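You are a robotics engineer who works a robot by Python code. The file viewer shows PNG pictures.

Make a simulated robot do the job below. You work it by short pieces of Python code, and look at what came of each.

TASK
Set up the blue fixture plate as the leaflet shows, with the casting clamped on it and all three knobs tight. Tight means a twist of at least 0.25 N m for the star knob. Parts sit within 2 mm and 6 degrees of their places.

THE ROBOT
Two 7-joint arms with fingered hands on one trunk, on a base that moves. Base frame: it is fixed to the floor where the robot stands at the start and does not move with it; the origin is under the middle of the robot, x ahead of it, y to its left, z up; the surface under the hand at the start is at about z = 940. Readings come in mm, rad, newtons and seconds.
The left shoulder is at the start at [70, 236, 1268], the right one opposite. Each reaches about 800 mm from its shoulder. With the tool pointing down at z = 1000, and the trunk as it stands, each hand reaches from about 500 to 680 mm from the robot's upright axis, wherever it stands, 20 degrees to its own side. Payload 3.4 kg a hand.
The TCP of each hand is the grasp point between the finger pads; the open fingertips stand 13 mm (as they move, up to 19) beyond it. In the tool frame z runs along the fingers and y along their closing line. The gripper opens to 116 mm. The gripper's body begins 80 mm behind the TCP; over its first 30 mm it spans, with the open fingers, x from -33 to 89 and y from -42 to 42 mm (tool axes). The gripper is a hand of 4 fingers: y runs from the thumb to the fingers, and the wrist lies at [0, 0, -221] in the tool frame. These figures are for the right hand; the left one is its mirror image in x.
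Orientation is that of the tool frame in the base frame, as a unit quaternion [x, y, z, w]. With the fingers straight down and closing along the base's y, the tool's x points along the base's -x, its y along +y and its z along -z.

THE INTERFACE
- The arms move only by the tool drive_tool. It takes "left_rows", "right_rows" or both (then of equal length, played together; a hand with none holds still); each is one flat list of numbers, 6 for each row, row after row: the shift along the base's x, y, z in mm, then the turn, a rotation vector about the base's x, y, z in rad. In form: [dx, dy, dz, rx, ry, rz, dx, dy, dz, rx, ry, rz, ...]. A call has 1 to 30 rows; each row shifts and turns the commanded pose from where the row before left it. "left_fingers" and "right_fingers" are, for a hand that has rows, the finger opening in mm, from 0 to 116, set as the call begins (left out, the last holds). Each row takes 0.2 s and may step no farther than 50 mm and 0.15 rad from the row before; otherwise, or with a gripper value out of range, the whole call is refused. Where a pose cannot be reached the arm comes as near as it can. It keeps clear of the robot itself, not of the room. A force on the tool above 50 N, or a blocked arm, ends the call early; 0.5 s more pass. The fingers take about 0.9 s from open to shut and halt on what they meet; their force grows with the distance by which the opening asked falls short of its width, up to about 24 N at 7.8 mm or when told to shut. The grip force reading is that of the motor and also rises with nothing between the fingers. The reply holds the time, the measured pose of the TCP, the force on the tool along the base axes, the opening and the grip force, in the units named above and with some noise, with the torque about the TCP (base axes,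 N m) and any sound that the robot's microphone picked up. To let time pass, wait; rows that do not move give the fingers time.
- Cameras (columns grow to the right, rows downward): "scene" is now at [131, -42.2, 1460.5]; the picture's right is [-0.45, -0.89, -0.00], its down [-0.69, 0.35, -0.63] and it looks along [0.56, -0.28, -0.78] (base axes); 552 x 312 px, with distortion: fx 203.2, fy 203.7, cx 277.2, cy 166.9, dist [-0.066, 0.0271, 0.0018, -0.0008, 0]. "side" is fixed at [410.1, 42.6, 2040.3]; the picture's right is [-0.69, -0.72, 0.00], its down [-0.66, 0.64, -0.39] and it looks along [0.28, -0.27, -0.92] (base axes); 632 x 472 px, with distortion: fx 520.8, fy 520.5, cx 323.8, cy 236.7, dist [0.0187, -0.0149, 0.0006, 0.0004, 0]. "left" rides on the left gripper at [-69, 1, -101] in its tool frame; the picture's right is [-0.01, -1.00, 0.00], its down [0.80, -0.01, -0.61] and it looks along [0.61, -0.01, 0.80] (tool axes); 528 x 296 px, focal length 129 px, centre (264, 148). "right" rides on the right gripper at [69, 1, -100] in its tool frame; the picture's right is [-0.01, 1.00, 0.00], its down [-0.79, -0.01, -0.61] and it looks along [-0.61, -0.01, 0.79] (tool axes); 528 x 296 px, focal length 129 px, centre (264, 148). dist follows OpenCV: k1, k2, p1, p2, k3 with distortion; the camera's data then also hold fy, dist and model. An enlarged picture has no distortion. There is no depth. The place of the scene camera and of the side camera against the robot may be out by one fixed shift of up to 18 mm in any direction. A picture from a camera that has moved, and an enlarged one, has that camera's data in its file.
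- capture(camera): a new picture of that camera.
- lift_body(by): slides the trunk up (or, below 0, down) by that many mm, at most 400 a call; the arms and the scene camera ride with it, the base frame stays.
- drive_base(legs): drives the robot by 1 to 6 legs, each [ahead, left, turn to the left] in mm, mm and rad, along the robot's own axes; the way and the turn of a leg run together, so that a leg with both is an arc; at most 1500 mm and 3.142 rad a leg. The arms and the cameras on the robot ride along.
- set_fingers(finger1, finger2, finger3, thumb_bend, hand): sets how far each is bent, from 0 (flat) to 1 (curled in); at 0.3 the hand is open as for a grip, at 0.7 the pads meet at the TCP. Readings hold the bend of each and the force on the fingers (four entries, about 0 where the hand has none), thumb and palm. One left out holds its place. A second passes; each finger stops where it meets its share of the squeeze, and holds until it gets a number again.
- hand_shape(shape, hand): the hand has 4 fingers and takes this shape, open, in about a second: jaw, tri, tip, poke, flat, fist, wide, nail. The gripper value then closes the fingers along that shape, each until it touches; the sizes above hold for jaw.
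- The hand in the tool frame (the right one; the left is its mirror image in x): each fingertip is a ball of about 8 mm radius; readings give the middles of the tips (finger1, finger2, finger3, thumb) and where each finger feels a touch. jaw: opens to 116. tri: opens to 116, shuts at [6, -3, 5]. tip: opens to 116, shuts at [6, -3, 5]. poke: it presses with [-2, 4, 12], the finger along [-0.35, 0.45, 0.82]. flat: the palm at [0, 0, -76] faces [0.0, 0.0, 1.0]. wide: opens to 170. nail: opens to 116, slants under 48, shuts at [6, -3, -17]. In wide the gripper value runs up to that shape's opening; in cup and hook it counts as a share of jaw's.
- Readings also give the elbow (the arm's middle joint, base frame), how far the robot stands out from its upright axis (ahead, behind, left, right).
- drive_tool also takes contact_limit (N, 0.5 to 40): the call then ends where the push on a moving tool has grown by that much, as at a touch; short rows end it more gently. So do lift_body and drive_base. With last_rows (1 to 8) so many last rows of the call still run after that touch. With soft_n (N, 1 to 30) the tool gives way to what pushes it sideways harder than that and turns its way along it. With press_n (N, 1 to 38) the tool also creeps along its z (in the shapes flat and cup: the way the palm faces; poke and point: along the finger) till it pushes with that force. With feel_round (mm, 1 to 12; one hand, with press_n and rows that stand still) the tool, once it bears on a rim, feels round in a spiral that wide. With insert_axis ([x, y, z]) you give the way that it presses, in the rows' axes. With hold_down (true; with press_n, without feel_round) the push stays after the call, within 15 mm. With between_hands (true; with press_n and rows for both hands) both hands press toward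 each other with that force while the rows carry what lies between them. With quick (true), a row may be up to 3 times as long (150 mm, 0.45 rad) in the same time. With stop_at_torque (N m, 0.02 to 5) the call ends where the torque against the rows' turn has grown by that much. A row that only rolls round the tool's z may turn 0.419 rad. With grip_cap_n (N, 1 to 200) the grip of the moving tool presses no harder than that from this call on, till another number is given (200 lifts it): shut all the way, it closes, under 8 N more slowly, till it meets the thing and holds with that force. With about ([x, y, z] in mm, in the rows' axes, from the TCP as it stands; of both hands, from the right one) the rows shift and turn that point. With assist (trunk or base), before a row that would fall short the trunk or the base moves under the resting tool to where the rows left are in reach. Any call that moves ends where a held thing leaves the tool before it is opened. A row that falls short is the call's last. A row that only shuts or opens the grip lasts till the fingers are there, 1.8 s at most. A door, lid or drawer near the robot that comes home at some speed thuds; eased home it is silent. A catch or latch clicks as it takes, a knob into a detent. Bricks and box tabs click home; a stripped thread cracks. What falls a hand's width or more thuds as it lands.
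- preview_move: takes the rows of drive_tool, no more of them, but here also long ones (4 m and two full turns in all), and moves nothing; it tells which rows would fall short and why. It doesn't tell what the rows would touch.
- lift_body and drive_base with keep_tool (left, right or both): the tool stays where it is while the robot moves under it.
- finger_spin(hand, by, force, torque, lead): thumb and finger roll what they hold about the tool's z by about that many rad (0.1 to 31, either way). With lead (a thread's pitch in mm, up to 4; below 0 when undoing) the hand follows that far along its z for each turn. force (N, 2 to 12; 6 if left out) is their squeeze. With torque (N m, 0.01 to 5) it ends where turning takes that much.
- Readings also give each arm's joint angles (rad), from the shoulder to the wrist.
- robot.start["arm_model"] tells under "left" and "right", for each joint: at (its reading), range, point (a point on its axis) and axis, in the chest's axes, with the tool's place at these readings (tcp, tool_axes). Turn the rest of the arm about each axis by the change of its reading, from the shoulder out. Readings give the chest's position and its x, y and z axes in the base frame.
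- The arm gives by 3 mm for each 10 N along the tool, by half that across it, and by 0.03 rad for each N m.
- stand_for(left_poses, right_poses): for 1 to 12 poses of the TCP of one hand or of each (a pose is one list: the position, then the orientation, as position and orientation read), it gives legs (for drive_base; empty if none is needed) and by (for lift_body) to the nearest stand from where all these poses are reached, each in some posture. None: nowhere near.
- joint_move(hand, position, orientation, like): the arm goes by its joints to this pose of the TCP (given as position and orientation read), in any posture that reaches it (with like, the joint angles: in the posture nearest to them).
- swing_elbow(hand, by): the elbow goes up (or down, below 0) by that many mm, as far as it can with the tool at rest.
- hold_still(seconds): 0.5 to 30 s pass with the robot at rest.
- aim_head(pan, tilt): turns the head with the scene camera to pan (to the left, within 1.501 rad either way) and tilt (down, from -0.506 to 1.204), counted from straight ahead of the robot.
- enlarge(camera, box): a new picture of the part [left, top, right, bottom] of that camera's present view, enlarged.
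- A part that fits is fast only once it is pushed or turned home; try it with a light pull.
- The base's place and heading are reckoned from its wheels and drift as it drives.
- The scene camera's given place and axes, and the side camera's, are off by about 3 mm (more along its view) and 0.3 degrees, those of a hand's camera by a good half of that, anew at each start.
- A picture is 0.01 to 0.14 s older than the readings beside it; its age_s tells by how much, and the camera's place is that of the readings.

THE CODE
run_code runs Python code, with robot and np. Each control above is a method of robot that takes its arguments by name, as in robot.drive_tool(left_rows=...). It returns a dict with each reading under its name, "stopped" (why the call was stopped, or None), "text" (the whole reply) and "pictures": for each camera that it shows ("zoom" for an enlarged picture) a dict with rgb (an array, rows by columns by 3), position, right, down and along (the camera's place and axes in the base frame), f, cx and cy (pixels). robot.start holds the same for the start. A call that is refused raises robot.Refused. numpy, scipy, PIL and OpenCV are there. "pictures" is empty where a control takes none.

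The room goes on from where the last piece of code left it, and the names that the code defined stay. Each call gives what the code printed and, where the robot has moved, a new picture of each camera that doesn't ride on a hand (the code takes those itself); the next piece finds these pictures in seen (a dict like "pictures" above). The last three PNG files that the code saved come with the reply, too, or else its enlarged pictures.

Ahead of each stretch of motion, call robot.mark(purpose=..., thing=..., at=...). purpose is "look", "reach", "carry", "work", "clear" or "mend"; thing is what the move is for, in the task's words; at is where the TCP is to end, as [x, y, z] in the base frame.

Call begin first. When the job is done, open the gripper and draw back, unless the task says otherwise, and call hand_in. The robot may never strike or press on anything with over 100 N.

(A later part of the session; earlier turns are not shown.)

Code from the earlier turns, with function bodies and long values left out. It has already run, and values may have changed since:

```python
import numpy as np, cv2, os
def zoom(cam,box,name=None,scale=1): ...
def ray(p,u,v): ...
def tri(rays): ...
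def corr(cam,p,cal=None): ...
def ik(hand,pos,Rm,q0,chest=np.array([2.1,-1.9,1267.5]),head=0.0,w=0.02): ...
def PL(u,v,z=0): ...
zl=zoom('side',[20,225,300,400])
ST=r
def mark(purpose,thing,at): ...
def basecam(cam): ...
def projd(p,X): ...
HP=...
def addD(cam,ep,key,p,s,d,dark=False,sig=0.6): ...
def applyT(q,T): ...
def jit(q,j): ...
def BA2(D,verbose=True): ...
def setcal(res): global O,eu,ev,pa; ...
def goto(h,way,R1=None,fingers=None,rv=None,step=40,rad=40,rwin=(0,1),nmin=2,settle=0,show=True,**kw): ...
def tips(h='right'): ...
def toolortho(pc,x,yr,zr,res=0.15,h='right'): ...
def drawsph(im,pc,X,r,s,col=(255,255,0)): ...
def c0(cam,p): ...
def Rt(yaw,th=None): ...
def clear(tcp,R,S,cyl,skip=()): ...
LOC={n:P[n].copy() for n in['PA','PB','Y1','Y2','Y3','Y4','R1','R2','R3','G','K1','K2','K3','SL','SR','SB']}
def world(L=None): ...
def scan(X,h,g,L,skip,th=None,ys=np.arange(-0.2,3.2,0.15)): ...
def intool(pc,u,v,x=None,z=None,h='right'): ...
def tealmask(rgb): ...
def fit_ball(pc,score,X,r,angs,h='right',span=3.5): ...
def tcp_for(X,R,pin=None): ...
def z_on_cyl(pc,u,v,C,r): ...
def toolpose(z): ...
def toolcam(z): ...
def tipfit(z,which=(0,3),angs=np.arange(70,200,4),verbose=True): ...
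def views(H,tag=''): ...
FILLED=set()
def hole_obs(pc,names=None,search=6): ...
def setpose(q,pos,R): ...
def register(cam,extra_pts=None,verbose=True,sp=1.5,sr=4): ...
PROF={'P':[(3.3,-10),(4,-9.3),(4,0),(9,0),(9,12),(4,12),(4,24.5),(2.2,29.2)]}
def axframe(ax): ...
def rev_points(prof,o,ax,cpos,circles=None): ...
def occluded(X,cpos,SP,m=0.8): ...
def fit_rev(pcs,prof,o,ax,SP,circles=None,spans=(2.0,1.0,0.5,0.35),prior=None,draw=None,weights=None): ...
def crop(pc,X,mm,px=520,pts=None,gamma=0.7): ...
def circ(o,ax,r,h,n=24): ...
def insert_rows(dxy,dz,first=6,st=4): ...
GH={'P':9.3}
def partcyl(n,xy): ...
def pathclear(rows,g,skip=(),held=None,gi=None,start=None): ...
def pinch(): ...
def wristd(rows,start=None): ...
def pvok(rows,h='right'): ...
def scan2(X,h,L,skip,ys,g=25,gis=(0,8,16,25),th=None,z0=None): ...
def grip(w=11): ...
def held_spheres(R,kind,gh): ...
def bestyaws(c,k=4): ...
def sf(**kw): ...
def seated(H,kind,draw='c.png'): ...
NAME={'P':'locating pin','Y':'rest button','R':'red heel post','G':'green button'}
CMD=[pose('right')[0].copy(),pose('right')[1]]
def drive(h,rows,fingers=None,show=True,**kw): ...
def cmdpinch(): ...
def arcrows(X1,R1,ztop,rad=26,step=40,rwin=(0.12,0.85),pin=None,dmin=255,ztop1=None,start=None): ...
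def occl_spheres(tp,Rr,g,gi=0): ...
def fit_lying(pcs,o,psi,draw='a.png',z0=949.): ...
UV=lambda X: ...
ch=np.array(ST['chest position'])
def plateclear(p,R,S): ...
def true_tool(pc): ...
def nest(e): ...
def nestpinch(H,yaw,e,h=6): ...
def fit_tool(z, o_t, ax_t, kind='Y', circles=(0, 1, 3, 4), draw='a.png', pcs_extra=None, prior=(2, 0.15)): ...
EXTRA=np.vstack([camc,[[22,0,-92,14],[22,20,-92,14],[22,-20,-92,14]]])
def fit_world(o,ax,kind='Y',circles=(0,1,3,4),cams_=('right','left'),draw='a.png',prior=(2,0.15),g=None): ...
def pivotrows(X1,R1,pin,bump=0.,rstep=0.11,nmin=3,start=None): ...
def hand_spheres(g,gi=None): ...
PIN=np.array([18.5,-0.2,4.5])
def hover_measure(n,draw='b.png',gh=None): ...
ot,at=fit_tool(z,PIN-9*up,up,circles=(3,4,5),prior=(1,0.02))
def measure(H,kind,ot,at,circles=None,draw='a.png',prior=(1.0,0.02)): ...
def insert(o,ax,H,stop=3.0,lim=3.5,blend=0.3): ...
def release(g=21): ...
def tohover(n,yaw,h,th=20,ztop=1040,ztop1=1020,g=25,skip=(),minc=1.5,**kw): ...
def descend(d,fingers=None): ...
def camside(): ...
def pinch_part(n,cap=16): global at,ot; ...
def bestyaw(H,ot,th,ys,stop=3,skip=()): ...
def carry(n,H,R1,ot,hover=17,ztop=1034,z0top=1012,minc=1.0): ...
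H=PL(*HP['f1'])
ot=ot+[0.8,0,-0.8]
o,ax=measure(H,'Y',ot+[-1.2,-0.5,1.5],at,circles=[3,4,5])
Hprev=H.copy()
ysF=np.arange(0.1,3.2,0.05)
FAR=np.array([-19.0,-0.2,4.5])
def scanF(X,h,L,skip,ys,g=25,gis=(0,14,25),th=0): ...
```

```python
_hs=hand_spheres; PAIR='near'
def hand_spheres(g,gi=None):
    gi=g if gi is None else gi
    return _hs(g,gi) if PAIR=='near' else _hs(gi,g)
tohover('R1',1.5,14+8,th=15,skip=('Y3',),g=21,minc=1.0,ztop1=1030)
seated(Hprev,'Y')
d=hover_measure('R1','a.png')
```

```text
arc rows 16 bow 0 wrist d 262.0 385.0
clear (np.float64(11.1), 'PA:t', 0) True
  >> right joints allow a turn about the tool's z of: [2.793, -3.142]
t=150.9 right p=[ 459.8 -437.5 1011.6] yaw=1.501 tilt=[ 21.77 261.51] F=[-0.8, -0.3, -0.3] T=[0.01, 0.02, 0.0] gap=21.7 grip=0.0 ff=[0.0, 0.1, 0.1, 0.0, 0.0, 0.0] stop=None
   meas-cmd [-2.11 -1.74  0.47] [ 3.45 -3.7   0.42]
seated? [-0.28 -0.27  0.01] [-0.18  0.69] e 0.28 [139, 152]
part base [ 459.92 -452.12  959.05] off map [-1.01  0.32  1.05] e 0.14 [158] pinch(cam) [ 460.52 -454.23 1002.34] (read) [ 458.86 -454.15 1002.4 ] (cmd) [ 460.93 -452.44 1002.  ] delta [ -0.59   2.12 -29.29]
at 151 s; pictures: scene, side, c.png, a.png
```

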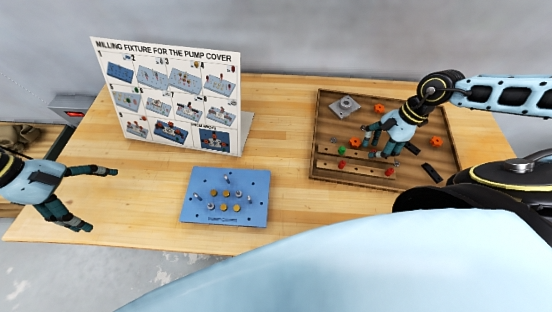

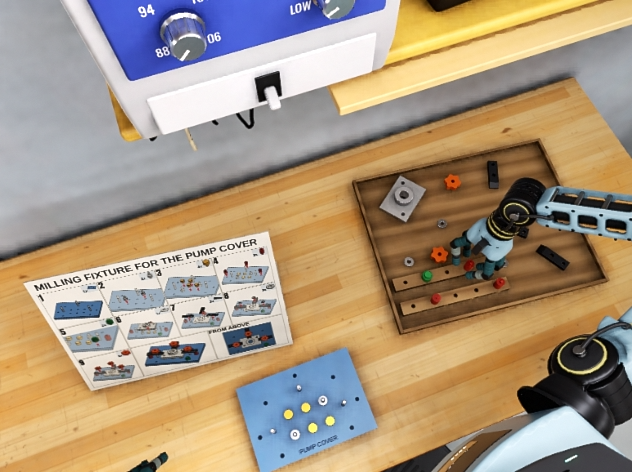

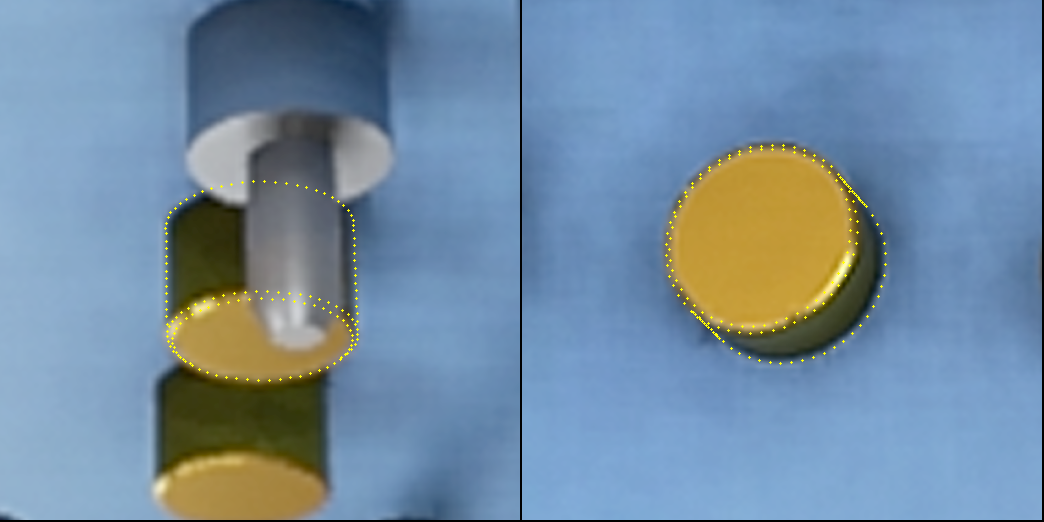

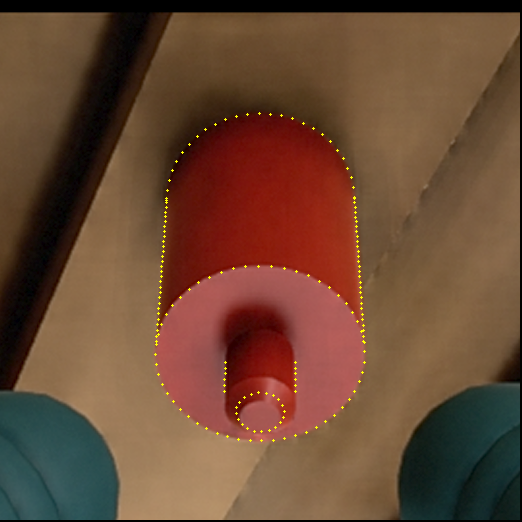

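```python
PROF['R']=[(2.5,-11),(4,-9),(4,0),(9,0),(9,24),(3,24),(3,29.8),(1.65,31.6)]
CUR='R1'; H=PL(*HP['HL'])
descend(d+0.2*camside(),fingers=26); d2=hover_measure(CUR,'a.png')
assert np.linalg.norm(d2)<1.8
mark('carry',NAME['R'],tcp_for(H+[0,0,14],Rt(1.2,np.radians(15)))); pinch_part(CUR,cap=14)
r=carry(CUR,H,Rt(1.2,np.radians(15)),ot,ztop=1030)
if not r['stopped']: o,ax=measure(H,'R',ot,at)
```

```text
>> right joints allow a turn about the tool's z of: [2.793, -3.142]
t=152.6 right p=[ 462.8 -435.2  982.7] yaw=1.503 tilt=[ 20.12 260.05] F=[-0.2, -0.7, -0.3] T=[0.0, -0.01, 0.0] gap=26.2 grip=0.0 ff=[0.0, 0.0, 0.0, 0.1, 0.0, 0.1] stop=None
   meas-cmd [ 1.49 -1.36  0.85] [ 1.91 -2.42  2.05]
part base [ 460.73 -452.    958.28] off map [-0.2   0.44  0.28] e 0.20 [152] pinch(cam) [ 462.2  -452.57  972.67] (read) [ 461.87 -451.86  973.53] (cmd) [ 460.32 -450.52  972.71] delta [-1.46  0.57 -0.39]
  >> right joints allow a turn about the tool's z of: [2.793, -3.142]
   meas-cmd [ 1.39 -1.16  0.75] [ 3.45 -3.7   0.42]
  >> right joints allow a turn about the tool's z of: [2.793, -3.142]
t=154.5 right p=[ 462.7 -435.   982.3] yaw=1.503 tilt=[ 20.12 260.05] F=[0.1, -0.3, 0.6] T=[0.04, -0.01, -0.01] gap=10.6 grip=14.1 ff=[12.6, 0.0, 0.0, 0.0, 11.9, 0.0] stop=None
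   meas-cmd [ 1.39 -1.16  0.45] [ 1.91 -2.42  2.05]
[[18.0, 8.9, 5.3], None, None, [19.4, -9.4, 4.0]] [[18.7, 13.9, 3.5], [-19.5, 5.2, 3.9], [-18.9, -5.7, 3.1], [17.6, -14.1, 3.5]]
in tool: shoulder [22.03 -0.03 17.21] head mid [20.51 -0.13 11.41] axis [-0.25 -0.02 -0.97] e 0.21 [119]
base from pinch: camera side 0.07, z -13.19
arc rows 18 bow 0 wrist d 265.0 464.0
clear (np.float64(6.2), 'SL', 17) True
  >> right joints allow a turn about the tool's z of: [1.396, -5.061]
t=160.1 right p=[521.7 126.  999.3] yaw=1.204 tilt=[ 96.73 244.39] F=[0.4, 0.3, -1.4] T=[0.05, 0.03, 0.01] gap=10.5 grip=14.0 ff=[12.6, 0.0, 0.1, 0.1, 12.6, 0.0] stop=None
   meas-cmd [ 1.16 -0.5  -0.08] [ 2.97 -3.83  3.1 ]
[[17.6, 7.7, 4.2], None, None, [18.6, -8.5, 4.6]] [[18.5, 12.5, 4.2], [-19.5, 5.2, 3.9], [-18.9, -5.7, 3.1], [17.6, -14.1, 3.5]]
right reg ['BL', 'FL'] [-0.27 -0.63  0.66 -0.23  0.32 -0.53] rms px 0.00
left reg ['BL', 'HL', 'BR', 'FL'] [-0.29  0.4   0.08 -1.05 -0.78 -0.5 ] rms px 0.03
part-hole [ 1.31 -2.29 17.39] axis deg [ 0.12 -0.86] tip [ 1.29 -2.13  6.39] e 0.23 [109, 86] moved in hand [ 0.02 -0.45  0.09]
at 160 s; pictures: scene, side, b.png, a.png
```

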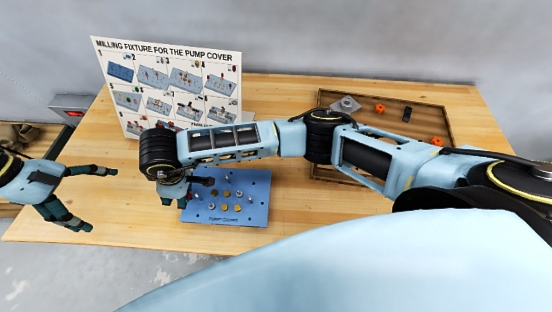

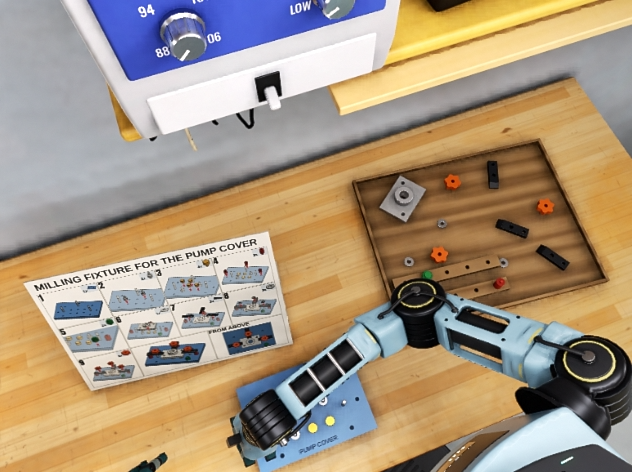

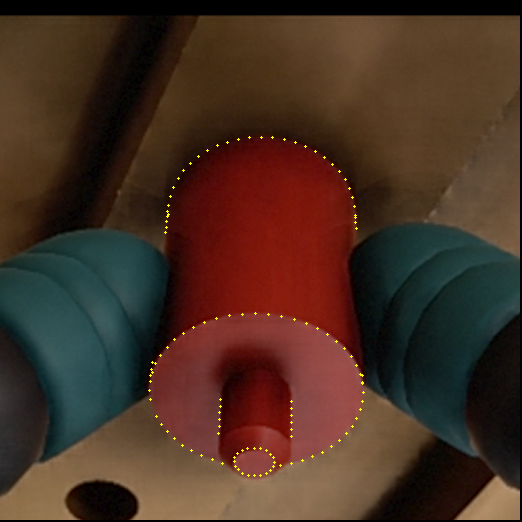

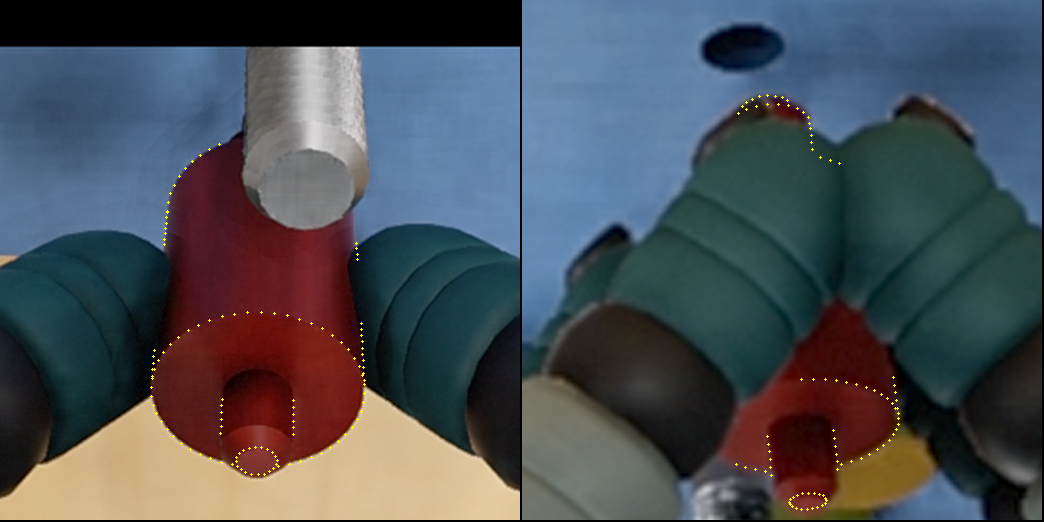

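```python
r=insert(o,ax,H,stop=-0.8,lim=4); FILLED.add('HL')
o,ax=measure(H,'R',ot,at,circles=[4,7])
```

```text
clear at end [(np.float64(23.20578380241071), 'SL'), (np.float64(24.857531038710693), 'SL')]
  >> right joints allow a turn about the tool's z of: [1.396, -5.061]
t=161.9 right p=[518.8 126.4 981.9] yaw=1.204 tilt=[ 96.73 244.39] F=[1.3, 0.4, 1.2] T=[0.0, -0.02, 0.01] gap=10.5 grip=14.1 ff=[12.6, 0.0, 0.1, 0.0, 14.0, 0.1] stop=None
   meas-cmd [-0.45 -2.27  0.71] [ 2.97 -3.83  3.1 ]
moved [ -2.9   0.4 -17.4] asked [-1.29  2.17] -18.186794393711512 [[17.5, 8.3, 4.1], None, None, [18.9, -9.8, 4.8]]
right reg ['BL', 'FL'] [-1.21 -0.12  0.53  0.26  1.15 -0.41] rms px 0.00
left reg ['BL', 'FL'] [-0.13  0.19  0.22 -0.43 -0.26 -0.65] rms px 0.01
part-hole [-0.57 -0.67  0.4 ] axis deg [-0.65 -1.04] tip [ -0.44  -0.47 -10.6 ] e 0.34 [76, 73] moved in hand [-0.02 -0.79 -0.1 ]
at 162 s; pictures: scene, side, a.png
```

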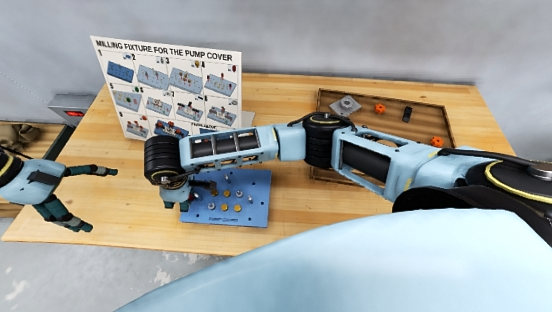

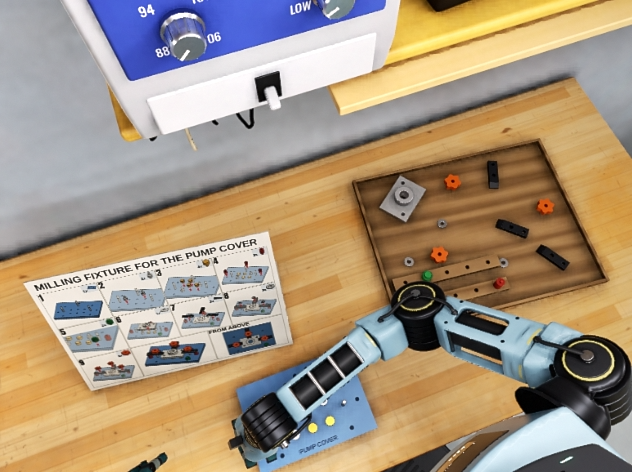

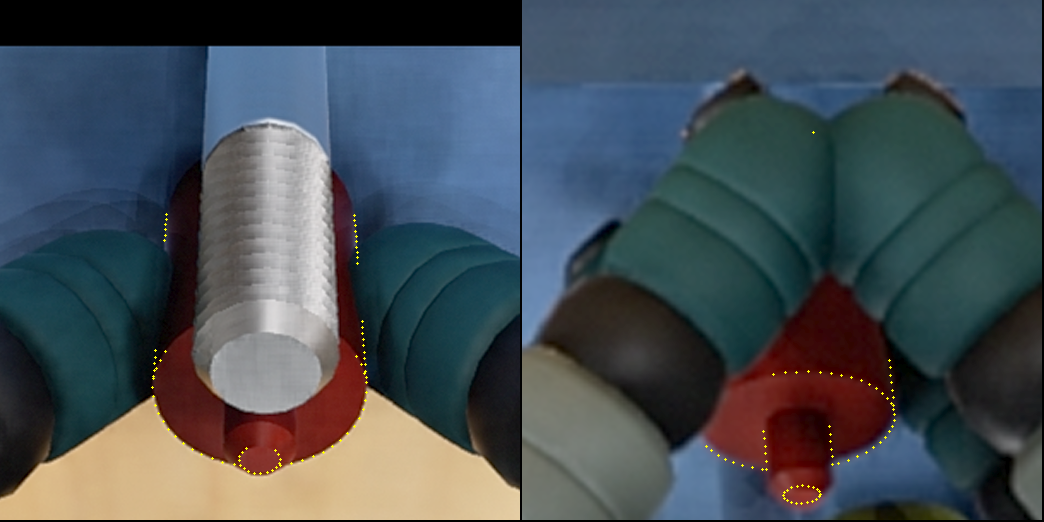

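```python
release(26); LOC['R1']=H.copy(); Hprev=H.copy()
tohover('R2',0.65,14+8,th=15,skip=('R1',),g=26,minc=1.0,ztop1=1030)
seated(Hprev,'R')
d=hover_measure('R2','a.png')
```

```text
>> right joints allow a turn about the tool's z of: [1.396, -5.061]
t=163.2 right p=[518.9 127.3 981.6] yaw=1.204 tilt=[ 96.73 244.39] F=[0.4, -0.5, -0.4] T=[0.01, -0.04, -0.04] gap=24.9 grip=0.1 ff=[0.0, 0.0, 0.0, 0.1, 0.0, 0.0] stop=None
   meas-cmd [-0.35 -1.37  0.41] [ 2.97 -3.83  3.1 ]
None
arc rows 17 bow 120 wrist d 246.0 462.0
clear (np.float64(-40.2), 'leaflet', 7) True
Traceback (most recent call last):
  File "code94", line 3, in <module>
    tohover('R2',0.65,14+8,th=15,skip=('R1',),g=26,minc=1.0,ztop1=1030)
    ~~~~~~~^^^^^^^^^^^^^^^^^^^^^^^^^^^^^^^^^^^^^^^^^^^^^^^^^^^^^^^^^^^^
  File "code81", line 12, in tohover
    assert ok and c[0]>minc
           ^^^^^^^^^^^^^^^^
AssertionError
at 163 s; pictures: scene, side
```

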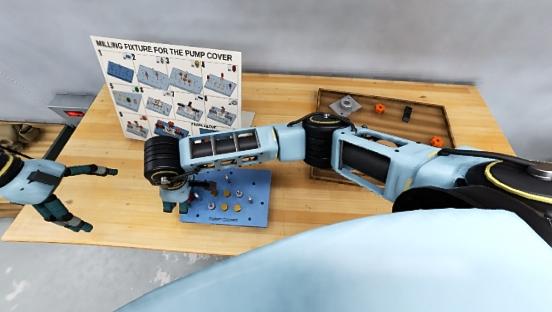

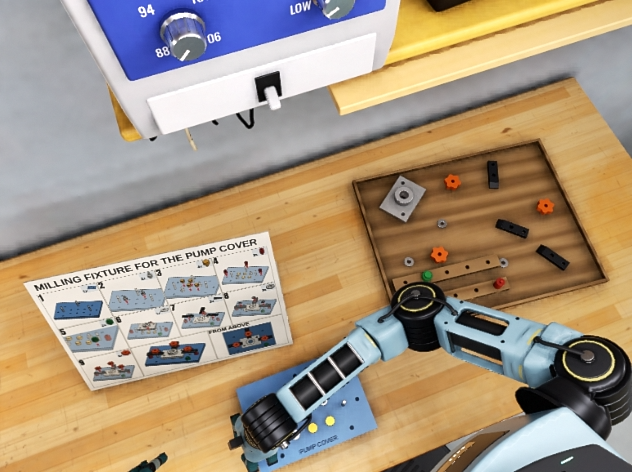

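```python
def tohover(n,yaw,h,th=20,ztop=1040,ztop1=1020,g=25,skip=(),minc=1.5,dmin=243,**kw):
    R1=Rt(yaw,np.radians(th)); X=np.r_[LOC[n][:2],958+h]
    up=np.array([[0,0,4,0,0,0],[0,0,11,0,0,0]],float); st=(CMD[0]+[0,0,15],CMD[1])
    rows=np.vstack([arcrows(X+[0,0,22],R1,ztop,ztop1=ztop1,dmin=dmin,start=st),np.zeros((1,6))])
    c=pathclear(rows,g,skip=(n,)+tuple(skip),held=EXTRA,start=st); rows=np.vstack([up,rows]); ok=pvok(rows); print('clear',c,ok)
    assert ok and c[0]>minc
    mark('reach',NAME[n[0]],tcp_for(X,R1)); drive('right',rows,**kw)
tohover('R2',0.95,14+8,th=15,skip=('R1',),g=26,minc=1.0,ztop1=1022)
seated(Hprev,'R')
d=hover_measure('R2','a.png')
```

```text
arc rows 15 bow 0 wrist d 243.0 462.0
clear (np.float64(15.1), 'SB', 4) True
  >> right joints allow a turn about the tool's z of: [1.571, -4.363]
t=168.1 right p=[ 470.8 -328.8 1012. ] yaw=0.955 tilt=[158.55 211.45] F=[0.5, 0.2, -0.4] T=[0.0, -0.02, -0.01] gap=25.0 grip=0.1 ff=[0.0, 0.0, 0.1, 0.0, 0.0, 0.0] stop=None
   meas-cmd [ 0.32 -0.33  0.87] [ 0.41 -9.04  3.44]
seated? [-0.39 -0.23  0.14] [-0.02 -0.13] e 0.26 [164, 162]
part base [ 460.61 -340.72  958.08] off map [-0.32  1.45  0.08] e 0.18 [169] pinch(cam) [ 460.68 -341.87 1001.15] (read) [ 461.38 -342.53 1002.77] (cmd) [ 460.93 -342.17 1002.  ] delta [ -0.07   1.14 -29.07]
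at 168 s; pictures: scene, side, c.png, a.png
```

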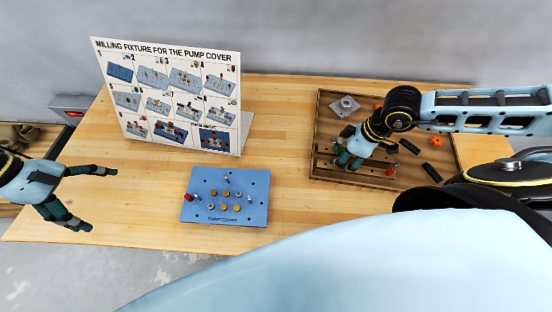

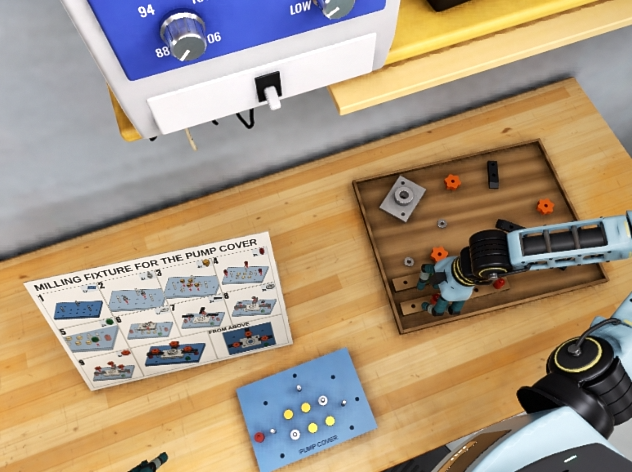

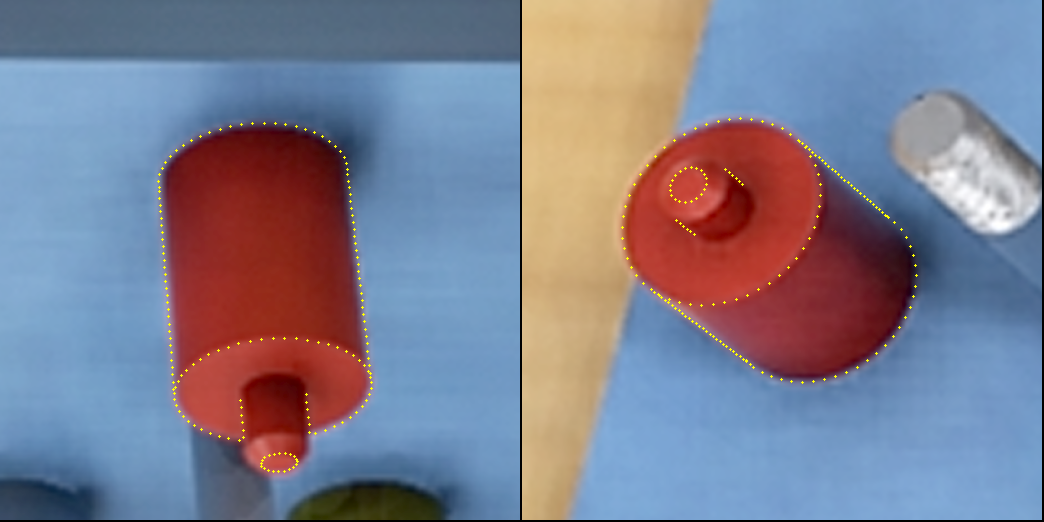

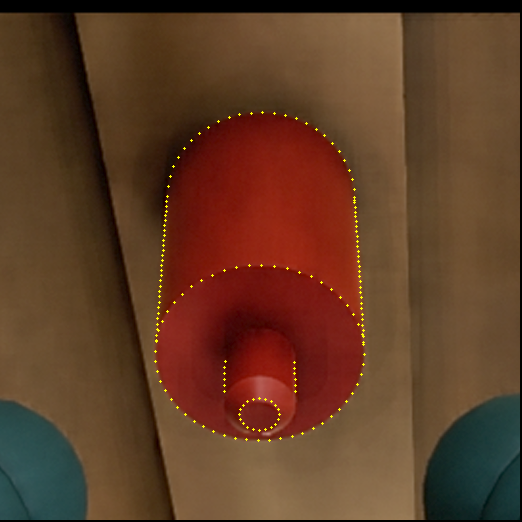

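```python
z1=zoom('scene',[200,35,292,87]); z2=zoom('side',[215,205,320,284])
X,e=tri([(corr('scene',basecam('scene'))['position'],(lambda p:ray(p,*((np.array(cv2.undistortPoints(np.array([[[240.5,54.0]]]),np.array([[p['f'],0,p['cx']],[0,p['fy'],p['cy']],[0,0,1]]),np.array(p['dist'],float))).ravel())*p['f']+[p['cx'],p['cy']]))[1])(corr('scene',basecam('scene')))),ray(corr('side',zl),560,54)])
print('leaflet top right',UV(X),e,'lean',(UV(X)[1]-152)/(X[2]-940))
CUR='R2'; H=PL(*HP['HB'])
def carry(n,H,R1,ot,hover=17,ztop=1034,z0top=1000,minc=1.0,dmin=243):
    p,R=CMD; lift=np.array([[0,0,1.5,0,0,0],[0,0,4.5,0,0,0],[0,0,9,0,0,0]],float)
    rows=arcrows(H+[0,0,hover],R1,z0top,ztop1=ztop,start=(p+[0,0,15],R),dmin=dmin,pin=ot)
    rows=np.vstack([lift,rows,np.zeros((1,6))]); dn=R.inv().apply([0,0,-1.])
    c=pathclear(rows[1:],15,skip=(n,),held=np.vstack([[np.r_[ot+7*dn,4],np.r_[ot-7*dn,9]],EXTRA]),gi=0,start=(p+[0,0,1.5],R)); ok=pvok(rows); print('clear',c,ok)
    assert ok and c[0]>minc
    mark('carry',NAME[n[0]],tcp_for(H+[0,0,0],R1,ot)); r=drive('right',rows); print(ST.get('right_touch'),ST['right_fingertips']); return r
descend(d+0.2*camside()); d2=hover_measure(CUR,'a.png')
assert np.linalg.norm(d2)<1.8
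mark('carry',NAME['R'],tcp_for(H+[0,0,14],Rt(0.25,np.radians(15)))); pinch_part(CUR,cap=14)
bestyaw(H,ot,15,np.array([0.25]),stop=0)
r=carry(CUR,H,Rt(0.25,np.radians(15)),ot,ztop=1030)
if not r['stopped']: o,ax=measure(H,'R',ot,at)
```

```text
leaflet top right [  37.91  302.49 1199.32] [0.72, 0.72] lean 0.58033618021566
  >> right joints allow a turn about the tool's z of: [1.571, -4.363]
t=169.7 right p=[ 469.8 -328.1  981.4] yaw=0.955 tilt=[155.9  212.33] F=[-0.6, -0.5, -0.4] T=[-0.03, -0.01, -0.02] gap=25.0 grip=0.0 ff=[0.0, 0.0, 0.0, 0.0, 0.0, 0.0] stop=None
   meas-cmd [-0.5  -0.61 -0.67] [ 1.26 -6.37  3.79]
part base [ 461.97 -342.06  959.82] off map [1.04 0.11 1.82] e 0.19 [157] pinch(cam) [ 461.66 -343.38  974.55] (read) [ 460.36 -341.83  972.19] (cmd) [ 460.74 -341.19  972.93] delta [ 0.31  1.32 -0.73]
  >> right joints allow a turn about the tool's z of: [1.571, -4.363]
   meas-cmd [-0.3  -0.61 -0.77] [ 2.17 -8.13  3.68]
  >> right joints allow a turn about the tool's z of: [1.571, -4.363]
t=171.6 right p=[ 469.9 -328.1  981.3] yaw=0.955 tilt=[157.62 213.19] F=[-0.2, 0.2, 0.4] T=[0.01, 0.0, 0.05] gap=9.5 grip=13.6 ff=[11.7, 0.0, 0.0, 0.1, 11.8, 0.0] stop=None
   meas-cmd [-0.4  -0.61 -0.77] [ 2.17 -8.13  3.68]
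[[19.3, 9.8, 4.3], None, None, [17.2, -8.0, 3.4]] [[19.1, 14.8, 4.1], [-18.8, 6.5, 3.8], [-18.9, -4.5, 4.0], [17.9, -12.5, 4.6]]
in tool: shoulder [21.44  0.69 17.65] head mid [19.82  0.85 11.88] axis [-0.27  0.03 -0.96] e 0.19 [106]
base from pinch: camera side -0.64, z -13.46
best yaw 0.25 (np.float64(7.673243821027034), 'SB')
arc rows 12 bow 0 wrist d 251.0 404.0
clear (np.float64(7.7), 'SB', 14) True
  >> right joints allow a turn about the tool's z of: [0.698, -6.109]
t=176.1 right p=[ 569.7  -15.6 1001.5] yaw=0.255 tilt=[255.78  62.77] F=[0.6, 0.1, -0.5] T=[0.01, 0.0, 0.0] gap=9.4 grip=14.4 ff=[11.9, 0.0, 0.0, 0.0, 11.9, 0.1] stop=None
   meas-cmd [-0.   -1.6   1.85] [-2.49 -5.48  4.47]
[[18.9, 10.3, 3.8], None, None, [17.9, -7.8, 3.6]] [[19.1, 14.8, 4.1], [-18.8, 6.5, 3.8], [-18.9, -4.5, 4.0], [17.9, -12.5, 4.6]]
right reg ['BL', 'FL'] [ 0.64 -1.38 -0.42 -1.2  -0.02 -1.33] rms px 0.00
left reg ['HB', 'BR', 'BL', 'FL'] [-0.88  0.22 -0.8  -1.49 -0.81  0.46] rms px 0.06
part-hole [ 0.4  -1.12 19.22] axis deg [0.38 2.13] tip [ 0.33 -1.53  8.23] e 0.35 [136, 135] moved in hand [-0.03 -0.04  0.45]
at 176 s; pictures: scene, side, b.png, a.png
```

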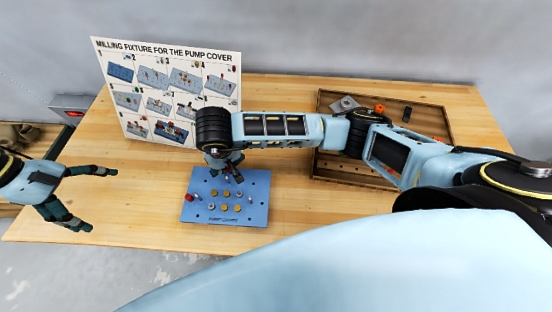

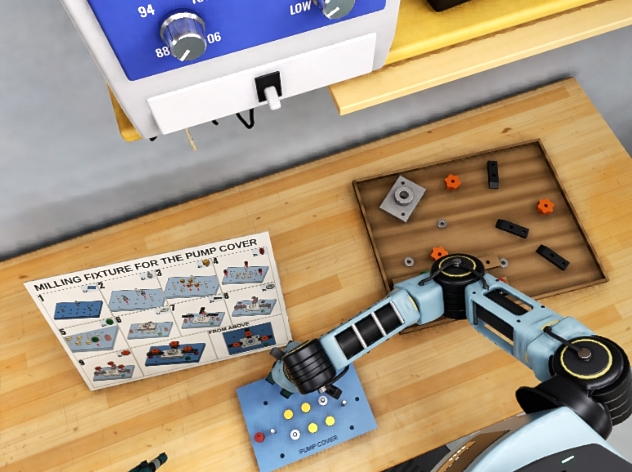

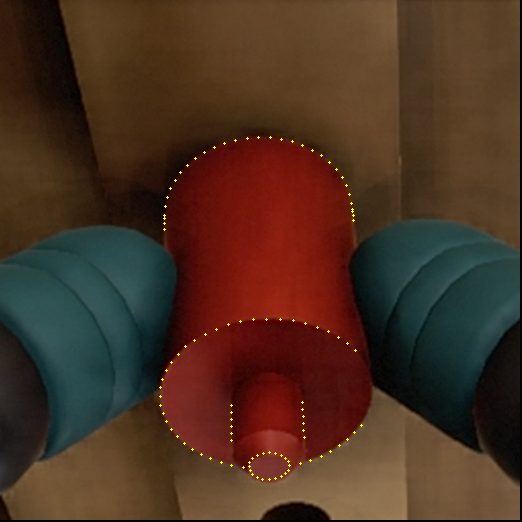

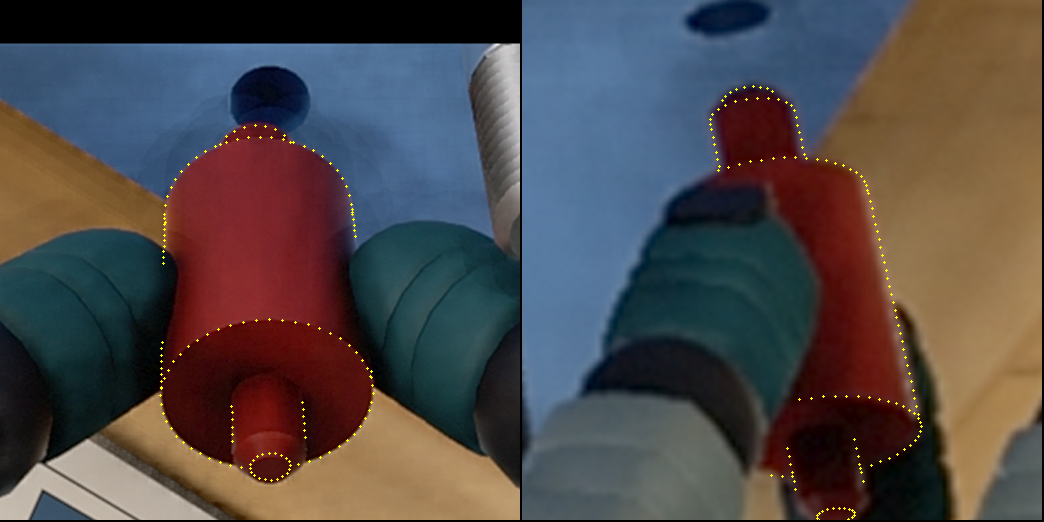

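```python
r=insert(o,ax,H,stop=-0.5,lim=4); FILLED.add('HB')
o,ax=measure(H,'R',ot,at,circles=[3,4,7])
```

```text
clear at end [(np.float64(7.1172494823629915), 'SB'), (np.float64(8.229611659292054), 'SB')]
  >> right joints allow a turn about the tool's z of: [0.524, -6.109]
t=177.9 right p=[569.3 -14.1 982. ] yaw=0.255 tilt=[255.78  62.77] F=[1.2, -0.4, 1.3] T=[-0.01, 0.02, -0.01] gap=9.6 grip=13.7 ff=[13.3, 0.0, 0.1, 0.0, 13.8, 0.0] stop=None
   meas-cmd [-0.06 -1.52  2.08] [-2.49 -5.48  4.47]
moved [ -0.4   1.5 -19.5] asked [-0.35  1.42] -19.723313009718595 [[19.0, 9.5, 3.8], None, None, [18.8, -6.9, 4.2]]
right reg ['BL', 'FL'] [-0.79  1.1  -0.46  0.25  0.42  1.03] rms px 0.00
left reg ['BL', 'FL'] [-0.28 -0.03 -0.28  0.25 -0.42 -1.14] rms px 0.01
part-hole [-0.14 -0.04  0.05] axis deg [-0.08  0.68] tip [ -0.13  -0.17 -10.95] e 0.23 [128, 103] moved in hand [-0.25  0.03  0.08]
at 178 s; pictures: scene, side, a.png
```

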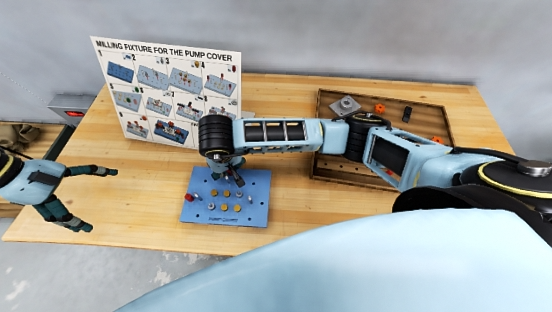

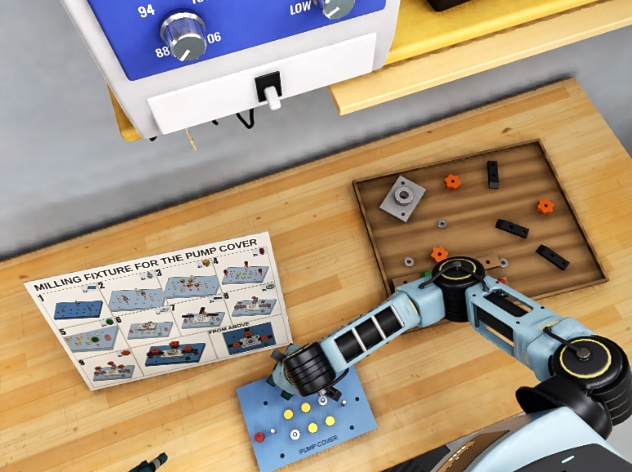

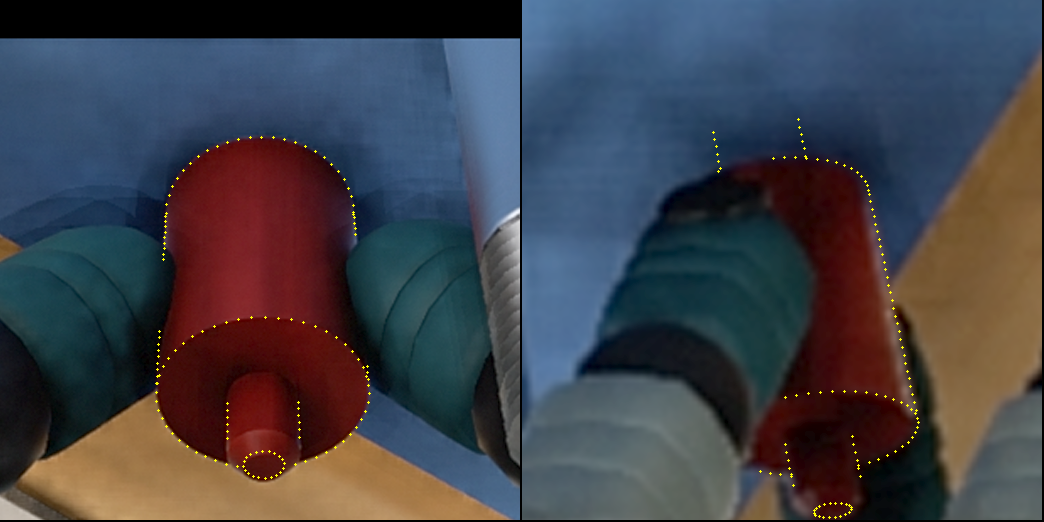

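```python
release(26); LOC['R2']=H.copy(); Hprev=H.copy()
PIN=FAR.copy(); PAIR='far'
tohover('R3',1.1,14+8,th=0,skip=('R2',),g=26,minc=1.0,ztop=1046,ztop1=1026)
seated(Hprev,'R')
d=hover_measure('R3','a.png')
```

```text
>> right joints allow a turn about the tool's z of: [0.524, -6.109]
t=179.0 right p=[569.7 -13.9 981.4] yaw=0.258 tilt=[255.68  63.01] F=[-0.9, -0.6, -0.6] T=[0.0, 0.03, -0.03] gap=24.8 grip=0.0 ff=[0.1, 0.0, 0.1, 0.0, 0.0, 0.1] stop=None
   meas-cmd [ 0.34 -1.32  1.48] [-2.74 -5.51  6.44]
None
arc rows 16 bow 20 wrist d 249.0 401.0
clear (np.float64(10.2), 'SB', 1) True
  >> right joints allow a turn about the tool's z of: [2.094, -3.665]
t=184.1 right p=[ 381.1 -485.  1007.6] yaw=1.103 tilt=[8.52 5.24] F=[0.2, 0.1, -0.1] T=[-0.02, -0.01, -0.03] gap=24.4 grip=0.0 ff=[0.0, 0.0, 0.1, 0.0, 0.1, 0.0] stop=None
   meas-cmd [ 0.15 -1.16  1.1 ] [ 5.23 -8.52  2.79]
seated? [-0.14  0.01  0.12] [-0.29  0.12] e 0.22 [161, 162]
part base [ 388.01 -465.46  958.2 ] off map [-1.74  1.54  0.2 ] e 0.16 [169] pinch(cam) [ 389.14 -468.3  1003.22] (read) [ 389.89 -468.11 1003.26] (cmd) [ 389.75 -467.   1002.  ] delta [ -1.13   2.84 -31.02]
at 184 s; pictures: scene, side, c.png, a.png
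```

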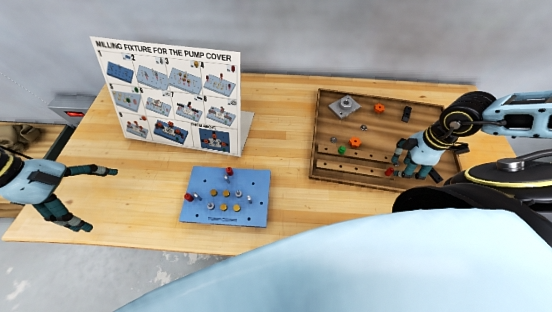

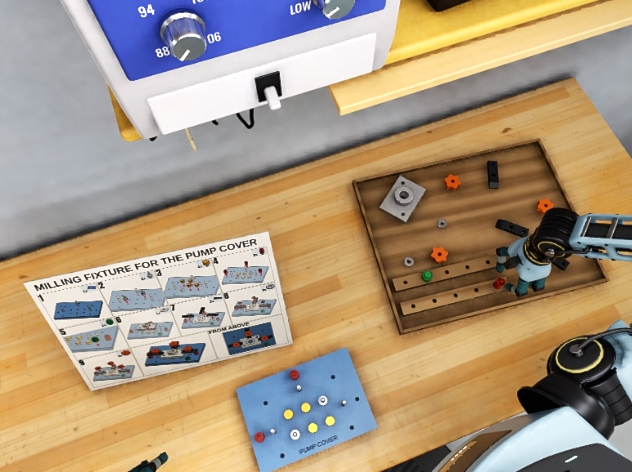

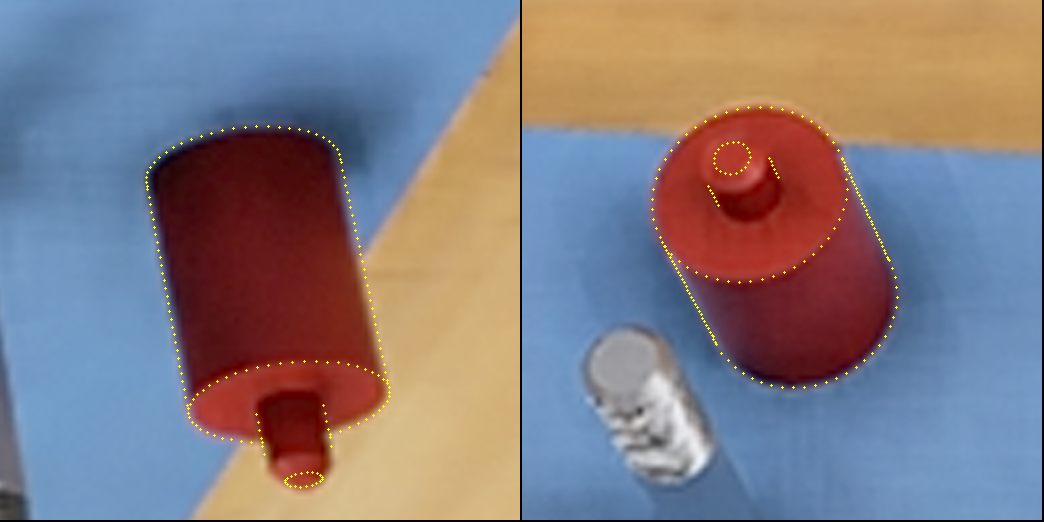

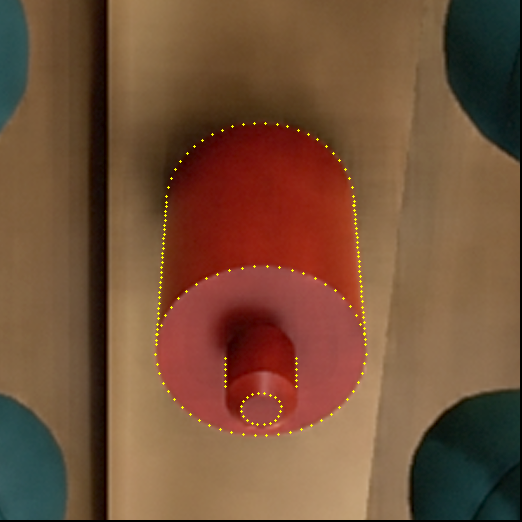

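```python
CUR='R3'; H=PL(*HP['HR'])
descend(d); d2=hover_measure(CUR,'a.png')
assert np.linalg.norm(d2)<1.8
mark('carry',NAME['R'],tcp_for(H+[0,0,14],Rt(1.15,0))); pinch_part(CUR,cap=14)
bestyaw(H,ot,0,np.array([1.15]),stop=0)
r=carry(CUR,H,Rt(1.15,0),ot,ztop=1005)
if not r['stopped']: o,ax=measure(H,'R',ot,at)
```

```text
>> right joints allow a turn about the tool's z of: [2.094, -3.84]
t=185.9 right p=[ 378.6 -482.7  976.1] yaw=1.103 tilt=[5.77 5.89] F=[-0.7, -1.0, 1.0] T=[0.01, 0.01, -0.02] gap=24.4 grip=0.2 ff=[0.1, 0.0, 0.0, 0.0, 0.0, 0.0] stop=None
   meas-cmd [-1.22 -1.7   0.62] [ 5.89 -5.77  2.79]
part base [ 389.91 -465.55  957.93] off map [ 0.16  1.45 -0.07] e 0.18 [155] pinch(cam) [ 390.19 -465.33  971.06] (read) [ 387.38 -465.81  971.75] (cmd) [ 388.62 -464.16  970.98] delta [-0.28 -0.22  0.87]
  >> right joints allow a turn about the tool's z of: [2.094, -3.84]
   meas-cmd [-1.12 -1.6   0.42] [ 4.18 -6.82  2.79]
  >> right joints allow a turn about the tool's z of: [2.094, -3.84]
t=188.0 right p=[ 378.8 -482.6  975.9] yaw=1.103 tilt=[6.81 4.19] F=[0.6, -0.2, -0.4] T=[-0.03, -0.04, -0.01] gap=0.9 grip=13.4 ff=[0.0, 12.5, 12.3, 0.0, 0.1, 0.1] stop=None
   meas-cmd [-1.02 -1.6   0.42] [ 4.18 -6.82  2.79]
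[None, [-17.6, 8.9, 3.9], [-18.2, -9.7, 3.8], None] [[19.1, 8.5, 4.7], [-19.2, 14.1, 3.7], [-19.3, -14.4, 4.8], [19.5, -3.4, 3.2]]
in tool: shoulder [-16.98   0.22  15.33] head mid [-16.91   0.3    9.33] axis [ 0.01  0.01 -1.  ] e 0.22 [84]
base from pinch: camera side 1.93, z -10.85
best yaw 1.15 (np.float64(19.78933676326768), 'SR')
arc rows 13 bow 50 wrist d 250.0 302.0
clear (np.float64(17.1), 'SR', 15) True
  >> right joints allow a turn about the tool's z of: [1.222, -5.236]
t=192.6 right p=[424.8 -95.7 992.5] yaw=1.146 tilt=[9.49 3.74] F=[0.2, 0.3, -0.8] T=[-0.02, 0.04, 0.01] gap=0.9 grip=13.9 ff=[0.1, 12.2, 12.2, 0.0, 0.0, 0.0] stop=None
   meas-cmd [-2.04 -3.65  0.12] [ 3.76 -9.48 -3.96]
[None, [-17.3, 9.2, 3.8], [-17.3, -9.6, 3.4], None] [[19.1, 8.5, 4.7], [-19.2, 14.1, 3.7], [-19.3, -14.4, 4.8], [19.5, -3.4, 3.2]]
right reg ['BL', 'FL'] [-0.5  -0.78  0.58  0.44  0.41  0.01] rms px 0.02
left reg ['BL', 'FL', 'BR'] [ 0.52  0.98 -0.35 -0.39 -0.88 -0.5 ] rms px 0.02
part-hole [-0.19 -3.63 16.45] axis deg [-0.56  0.11] tip [-0.09 -3.65  5.45] e 0.34 [149, 105] moved in hand [-0.24  0.01  1.36]
at 193 s; pictures: scene, side, b.png, a.png
```

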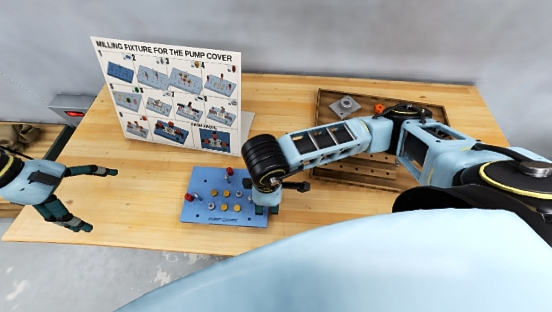

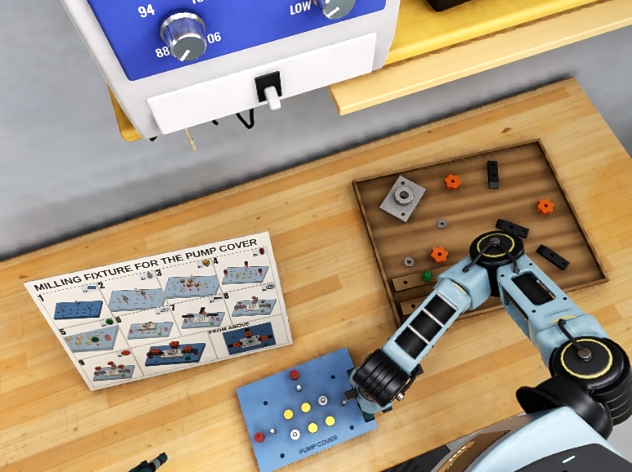

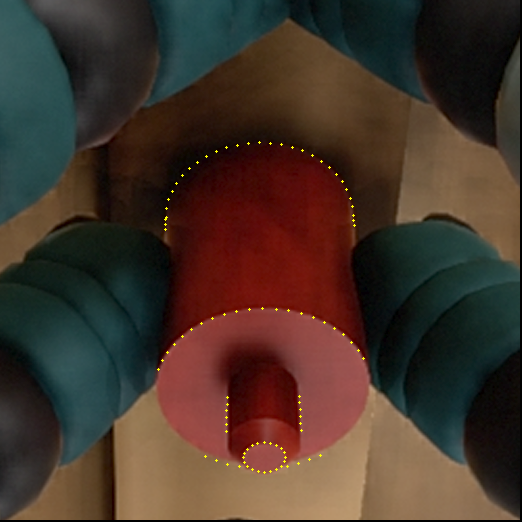

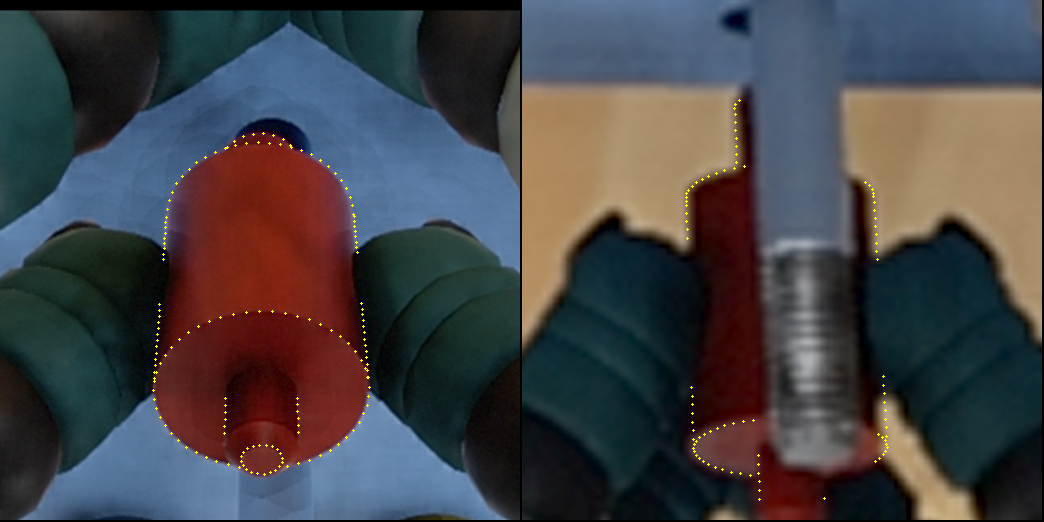

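```python
r=insert(o+[0.15,0,0],ax,H,stop=-0.5,lim=4); FILLED.add('HR')
o,ax=measure(H,'R',ot+[-0.2,0,1.3],at,circles=[3,4,7])
```

```text
clear at end [(np.float64(20.151168473802905), 'SR'), (np.float64(21.8596739675594), 'SR')]
  >> right joints allow a turn about the tool's z of: [1.222, -5.411]
t=194.4 right p=[426.  -91.5 976. ] yaw=1.146 tilt=[9.49 3.74] F=[1.0, -1.8, 1.4] T=[0.02, -0.04, -0.07] gap=0.9 grip=14.5 ff=[0.1, 12.1, 13.3, 0.0, 0.0, 0.1] stop=None
   meas-cmd [-0.8  -3.09  0.57] [ 3.76 -9.48 -3.96]
moved [  1.2   4.2 -16.5] asked [-0.04  3.64] -16.950840114978064 [None, [-17.9, 9.3, 4.1], [-18.2, -7.9, 3.1], None]
right reg ['BL', 'FL'] [-0.14 -0.41 -0.59 -0.86  1.67 -0.61] rms px 0.01
left reg ['BR', 'BL', 'FL', 'FR'] [ 0.45  1.09 -0.49 -1.14 -1.26 -0.67] rms px 0.03
part-hole [-0.29  0.31  0.41] axis deg [-0.41  2.2 ] tip [ -0.21  -0.11 -10.58] e 0.25 [145, 61] moved in hand [ 0.43 -0.33 -0.09]
at 194 s; pictures: scene, side, a.png
```

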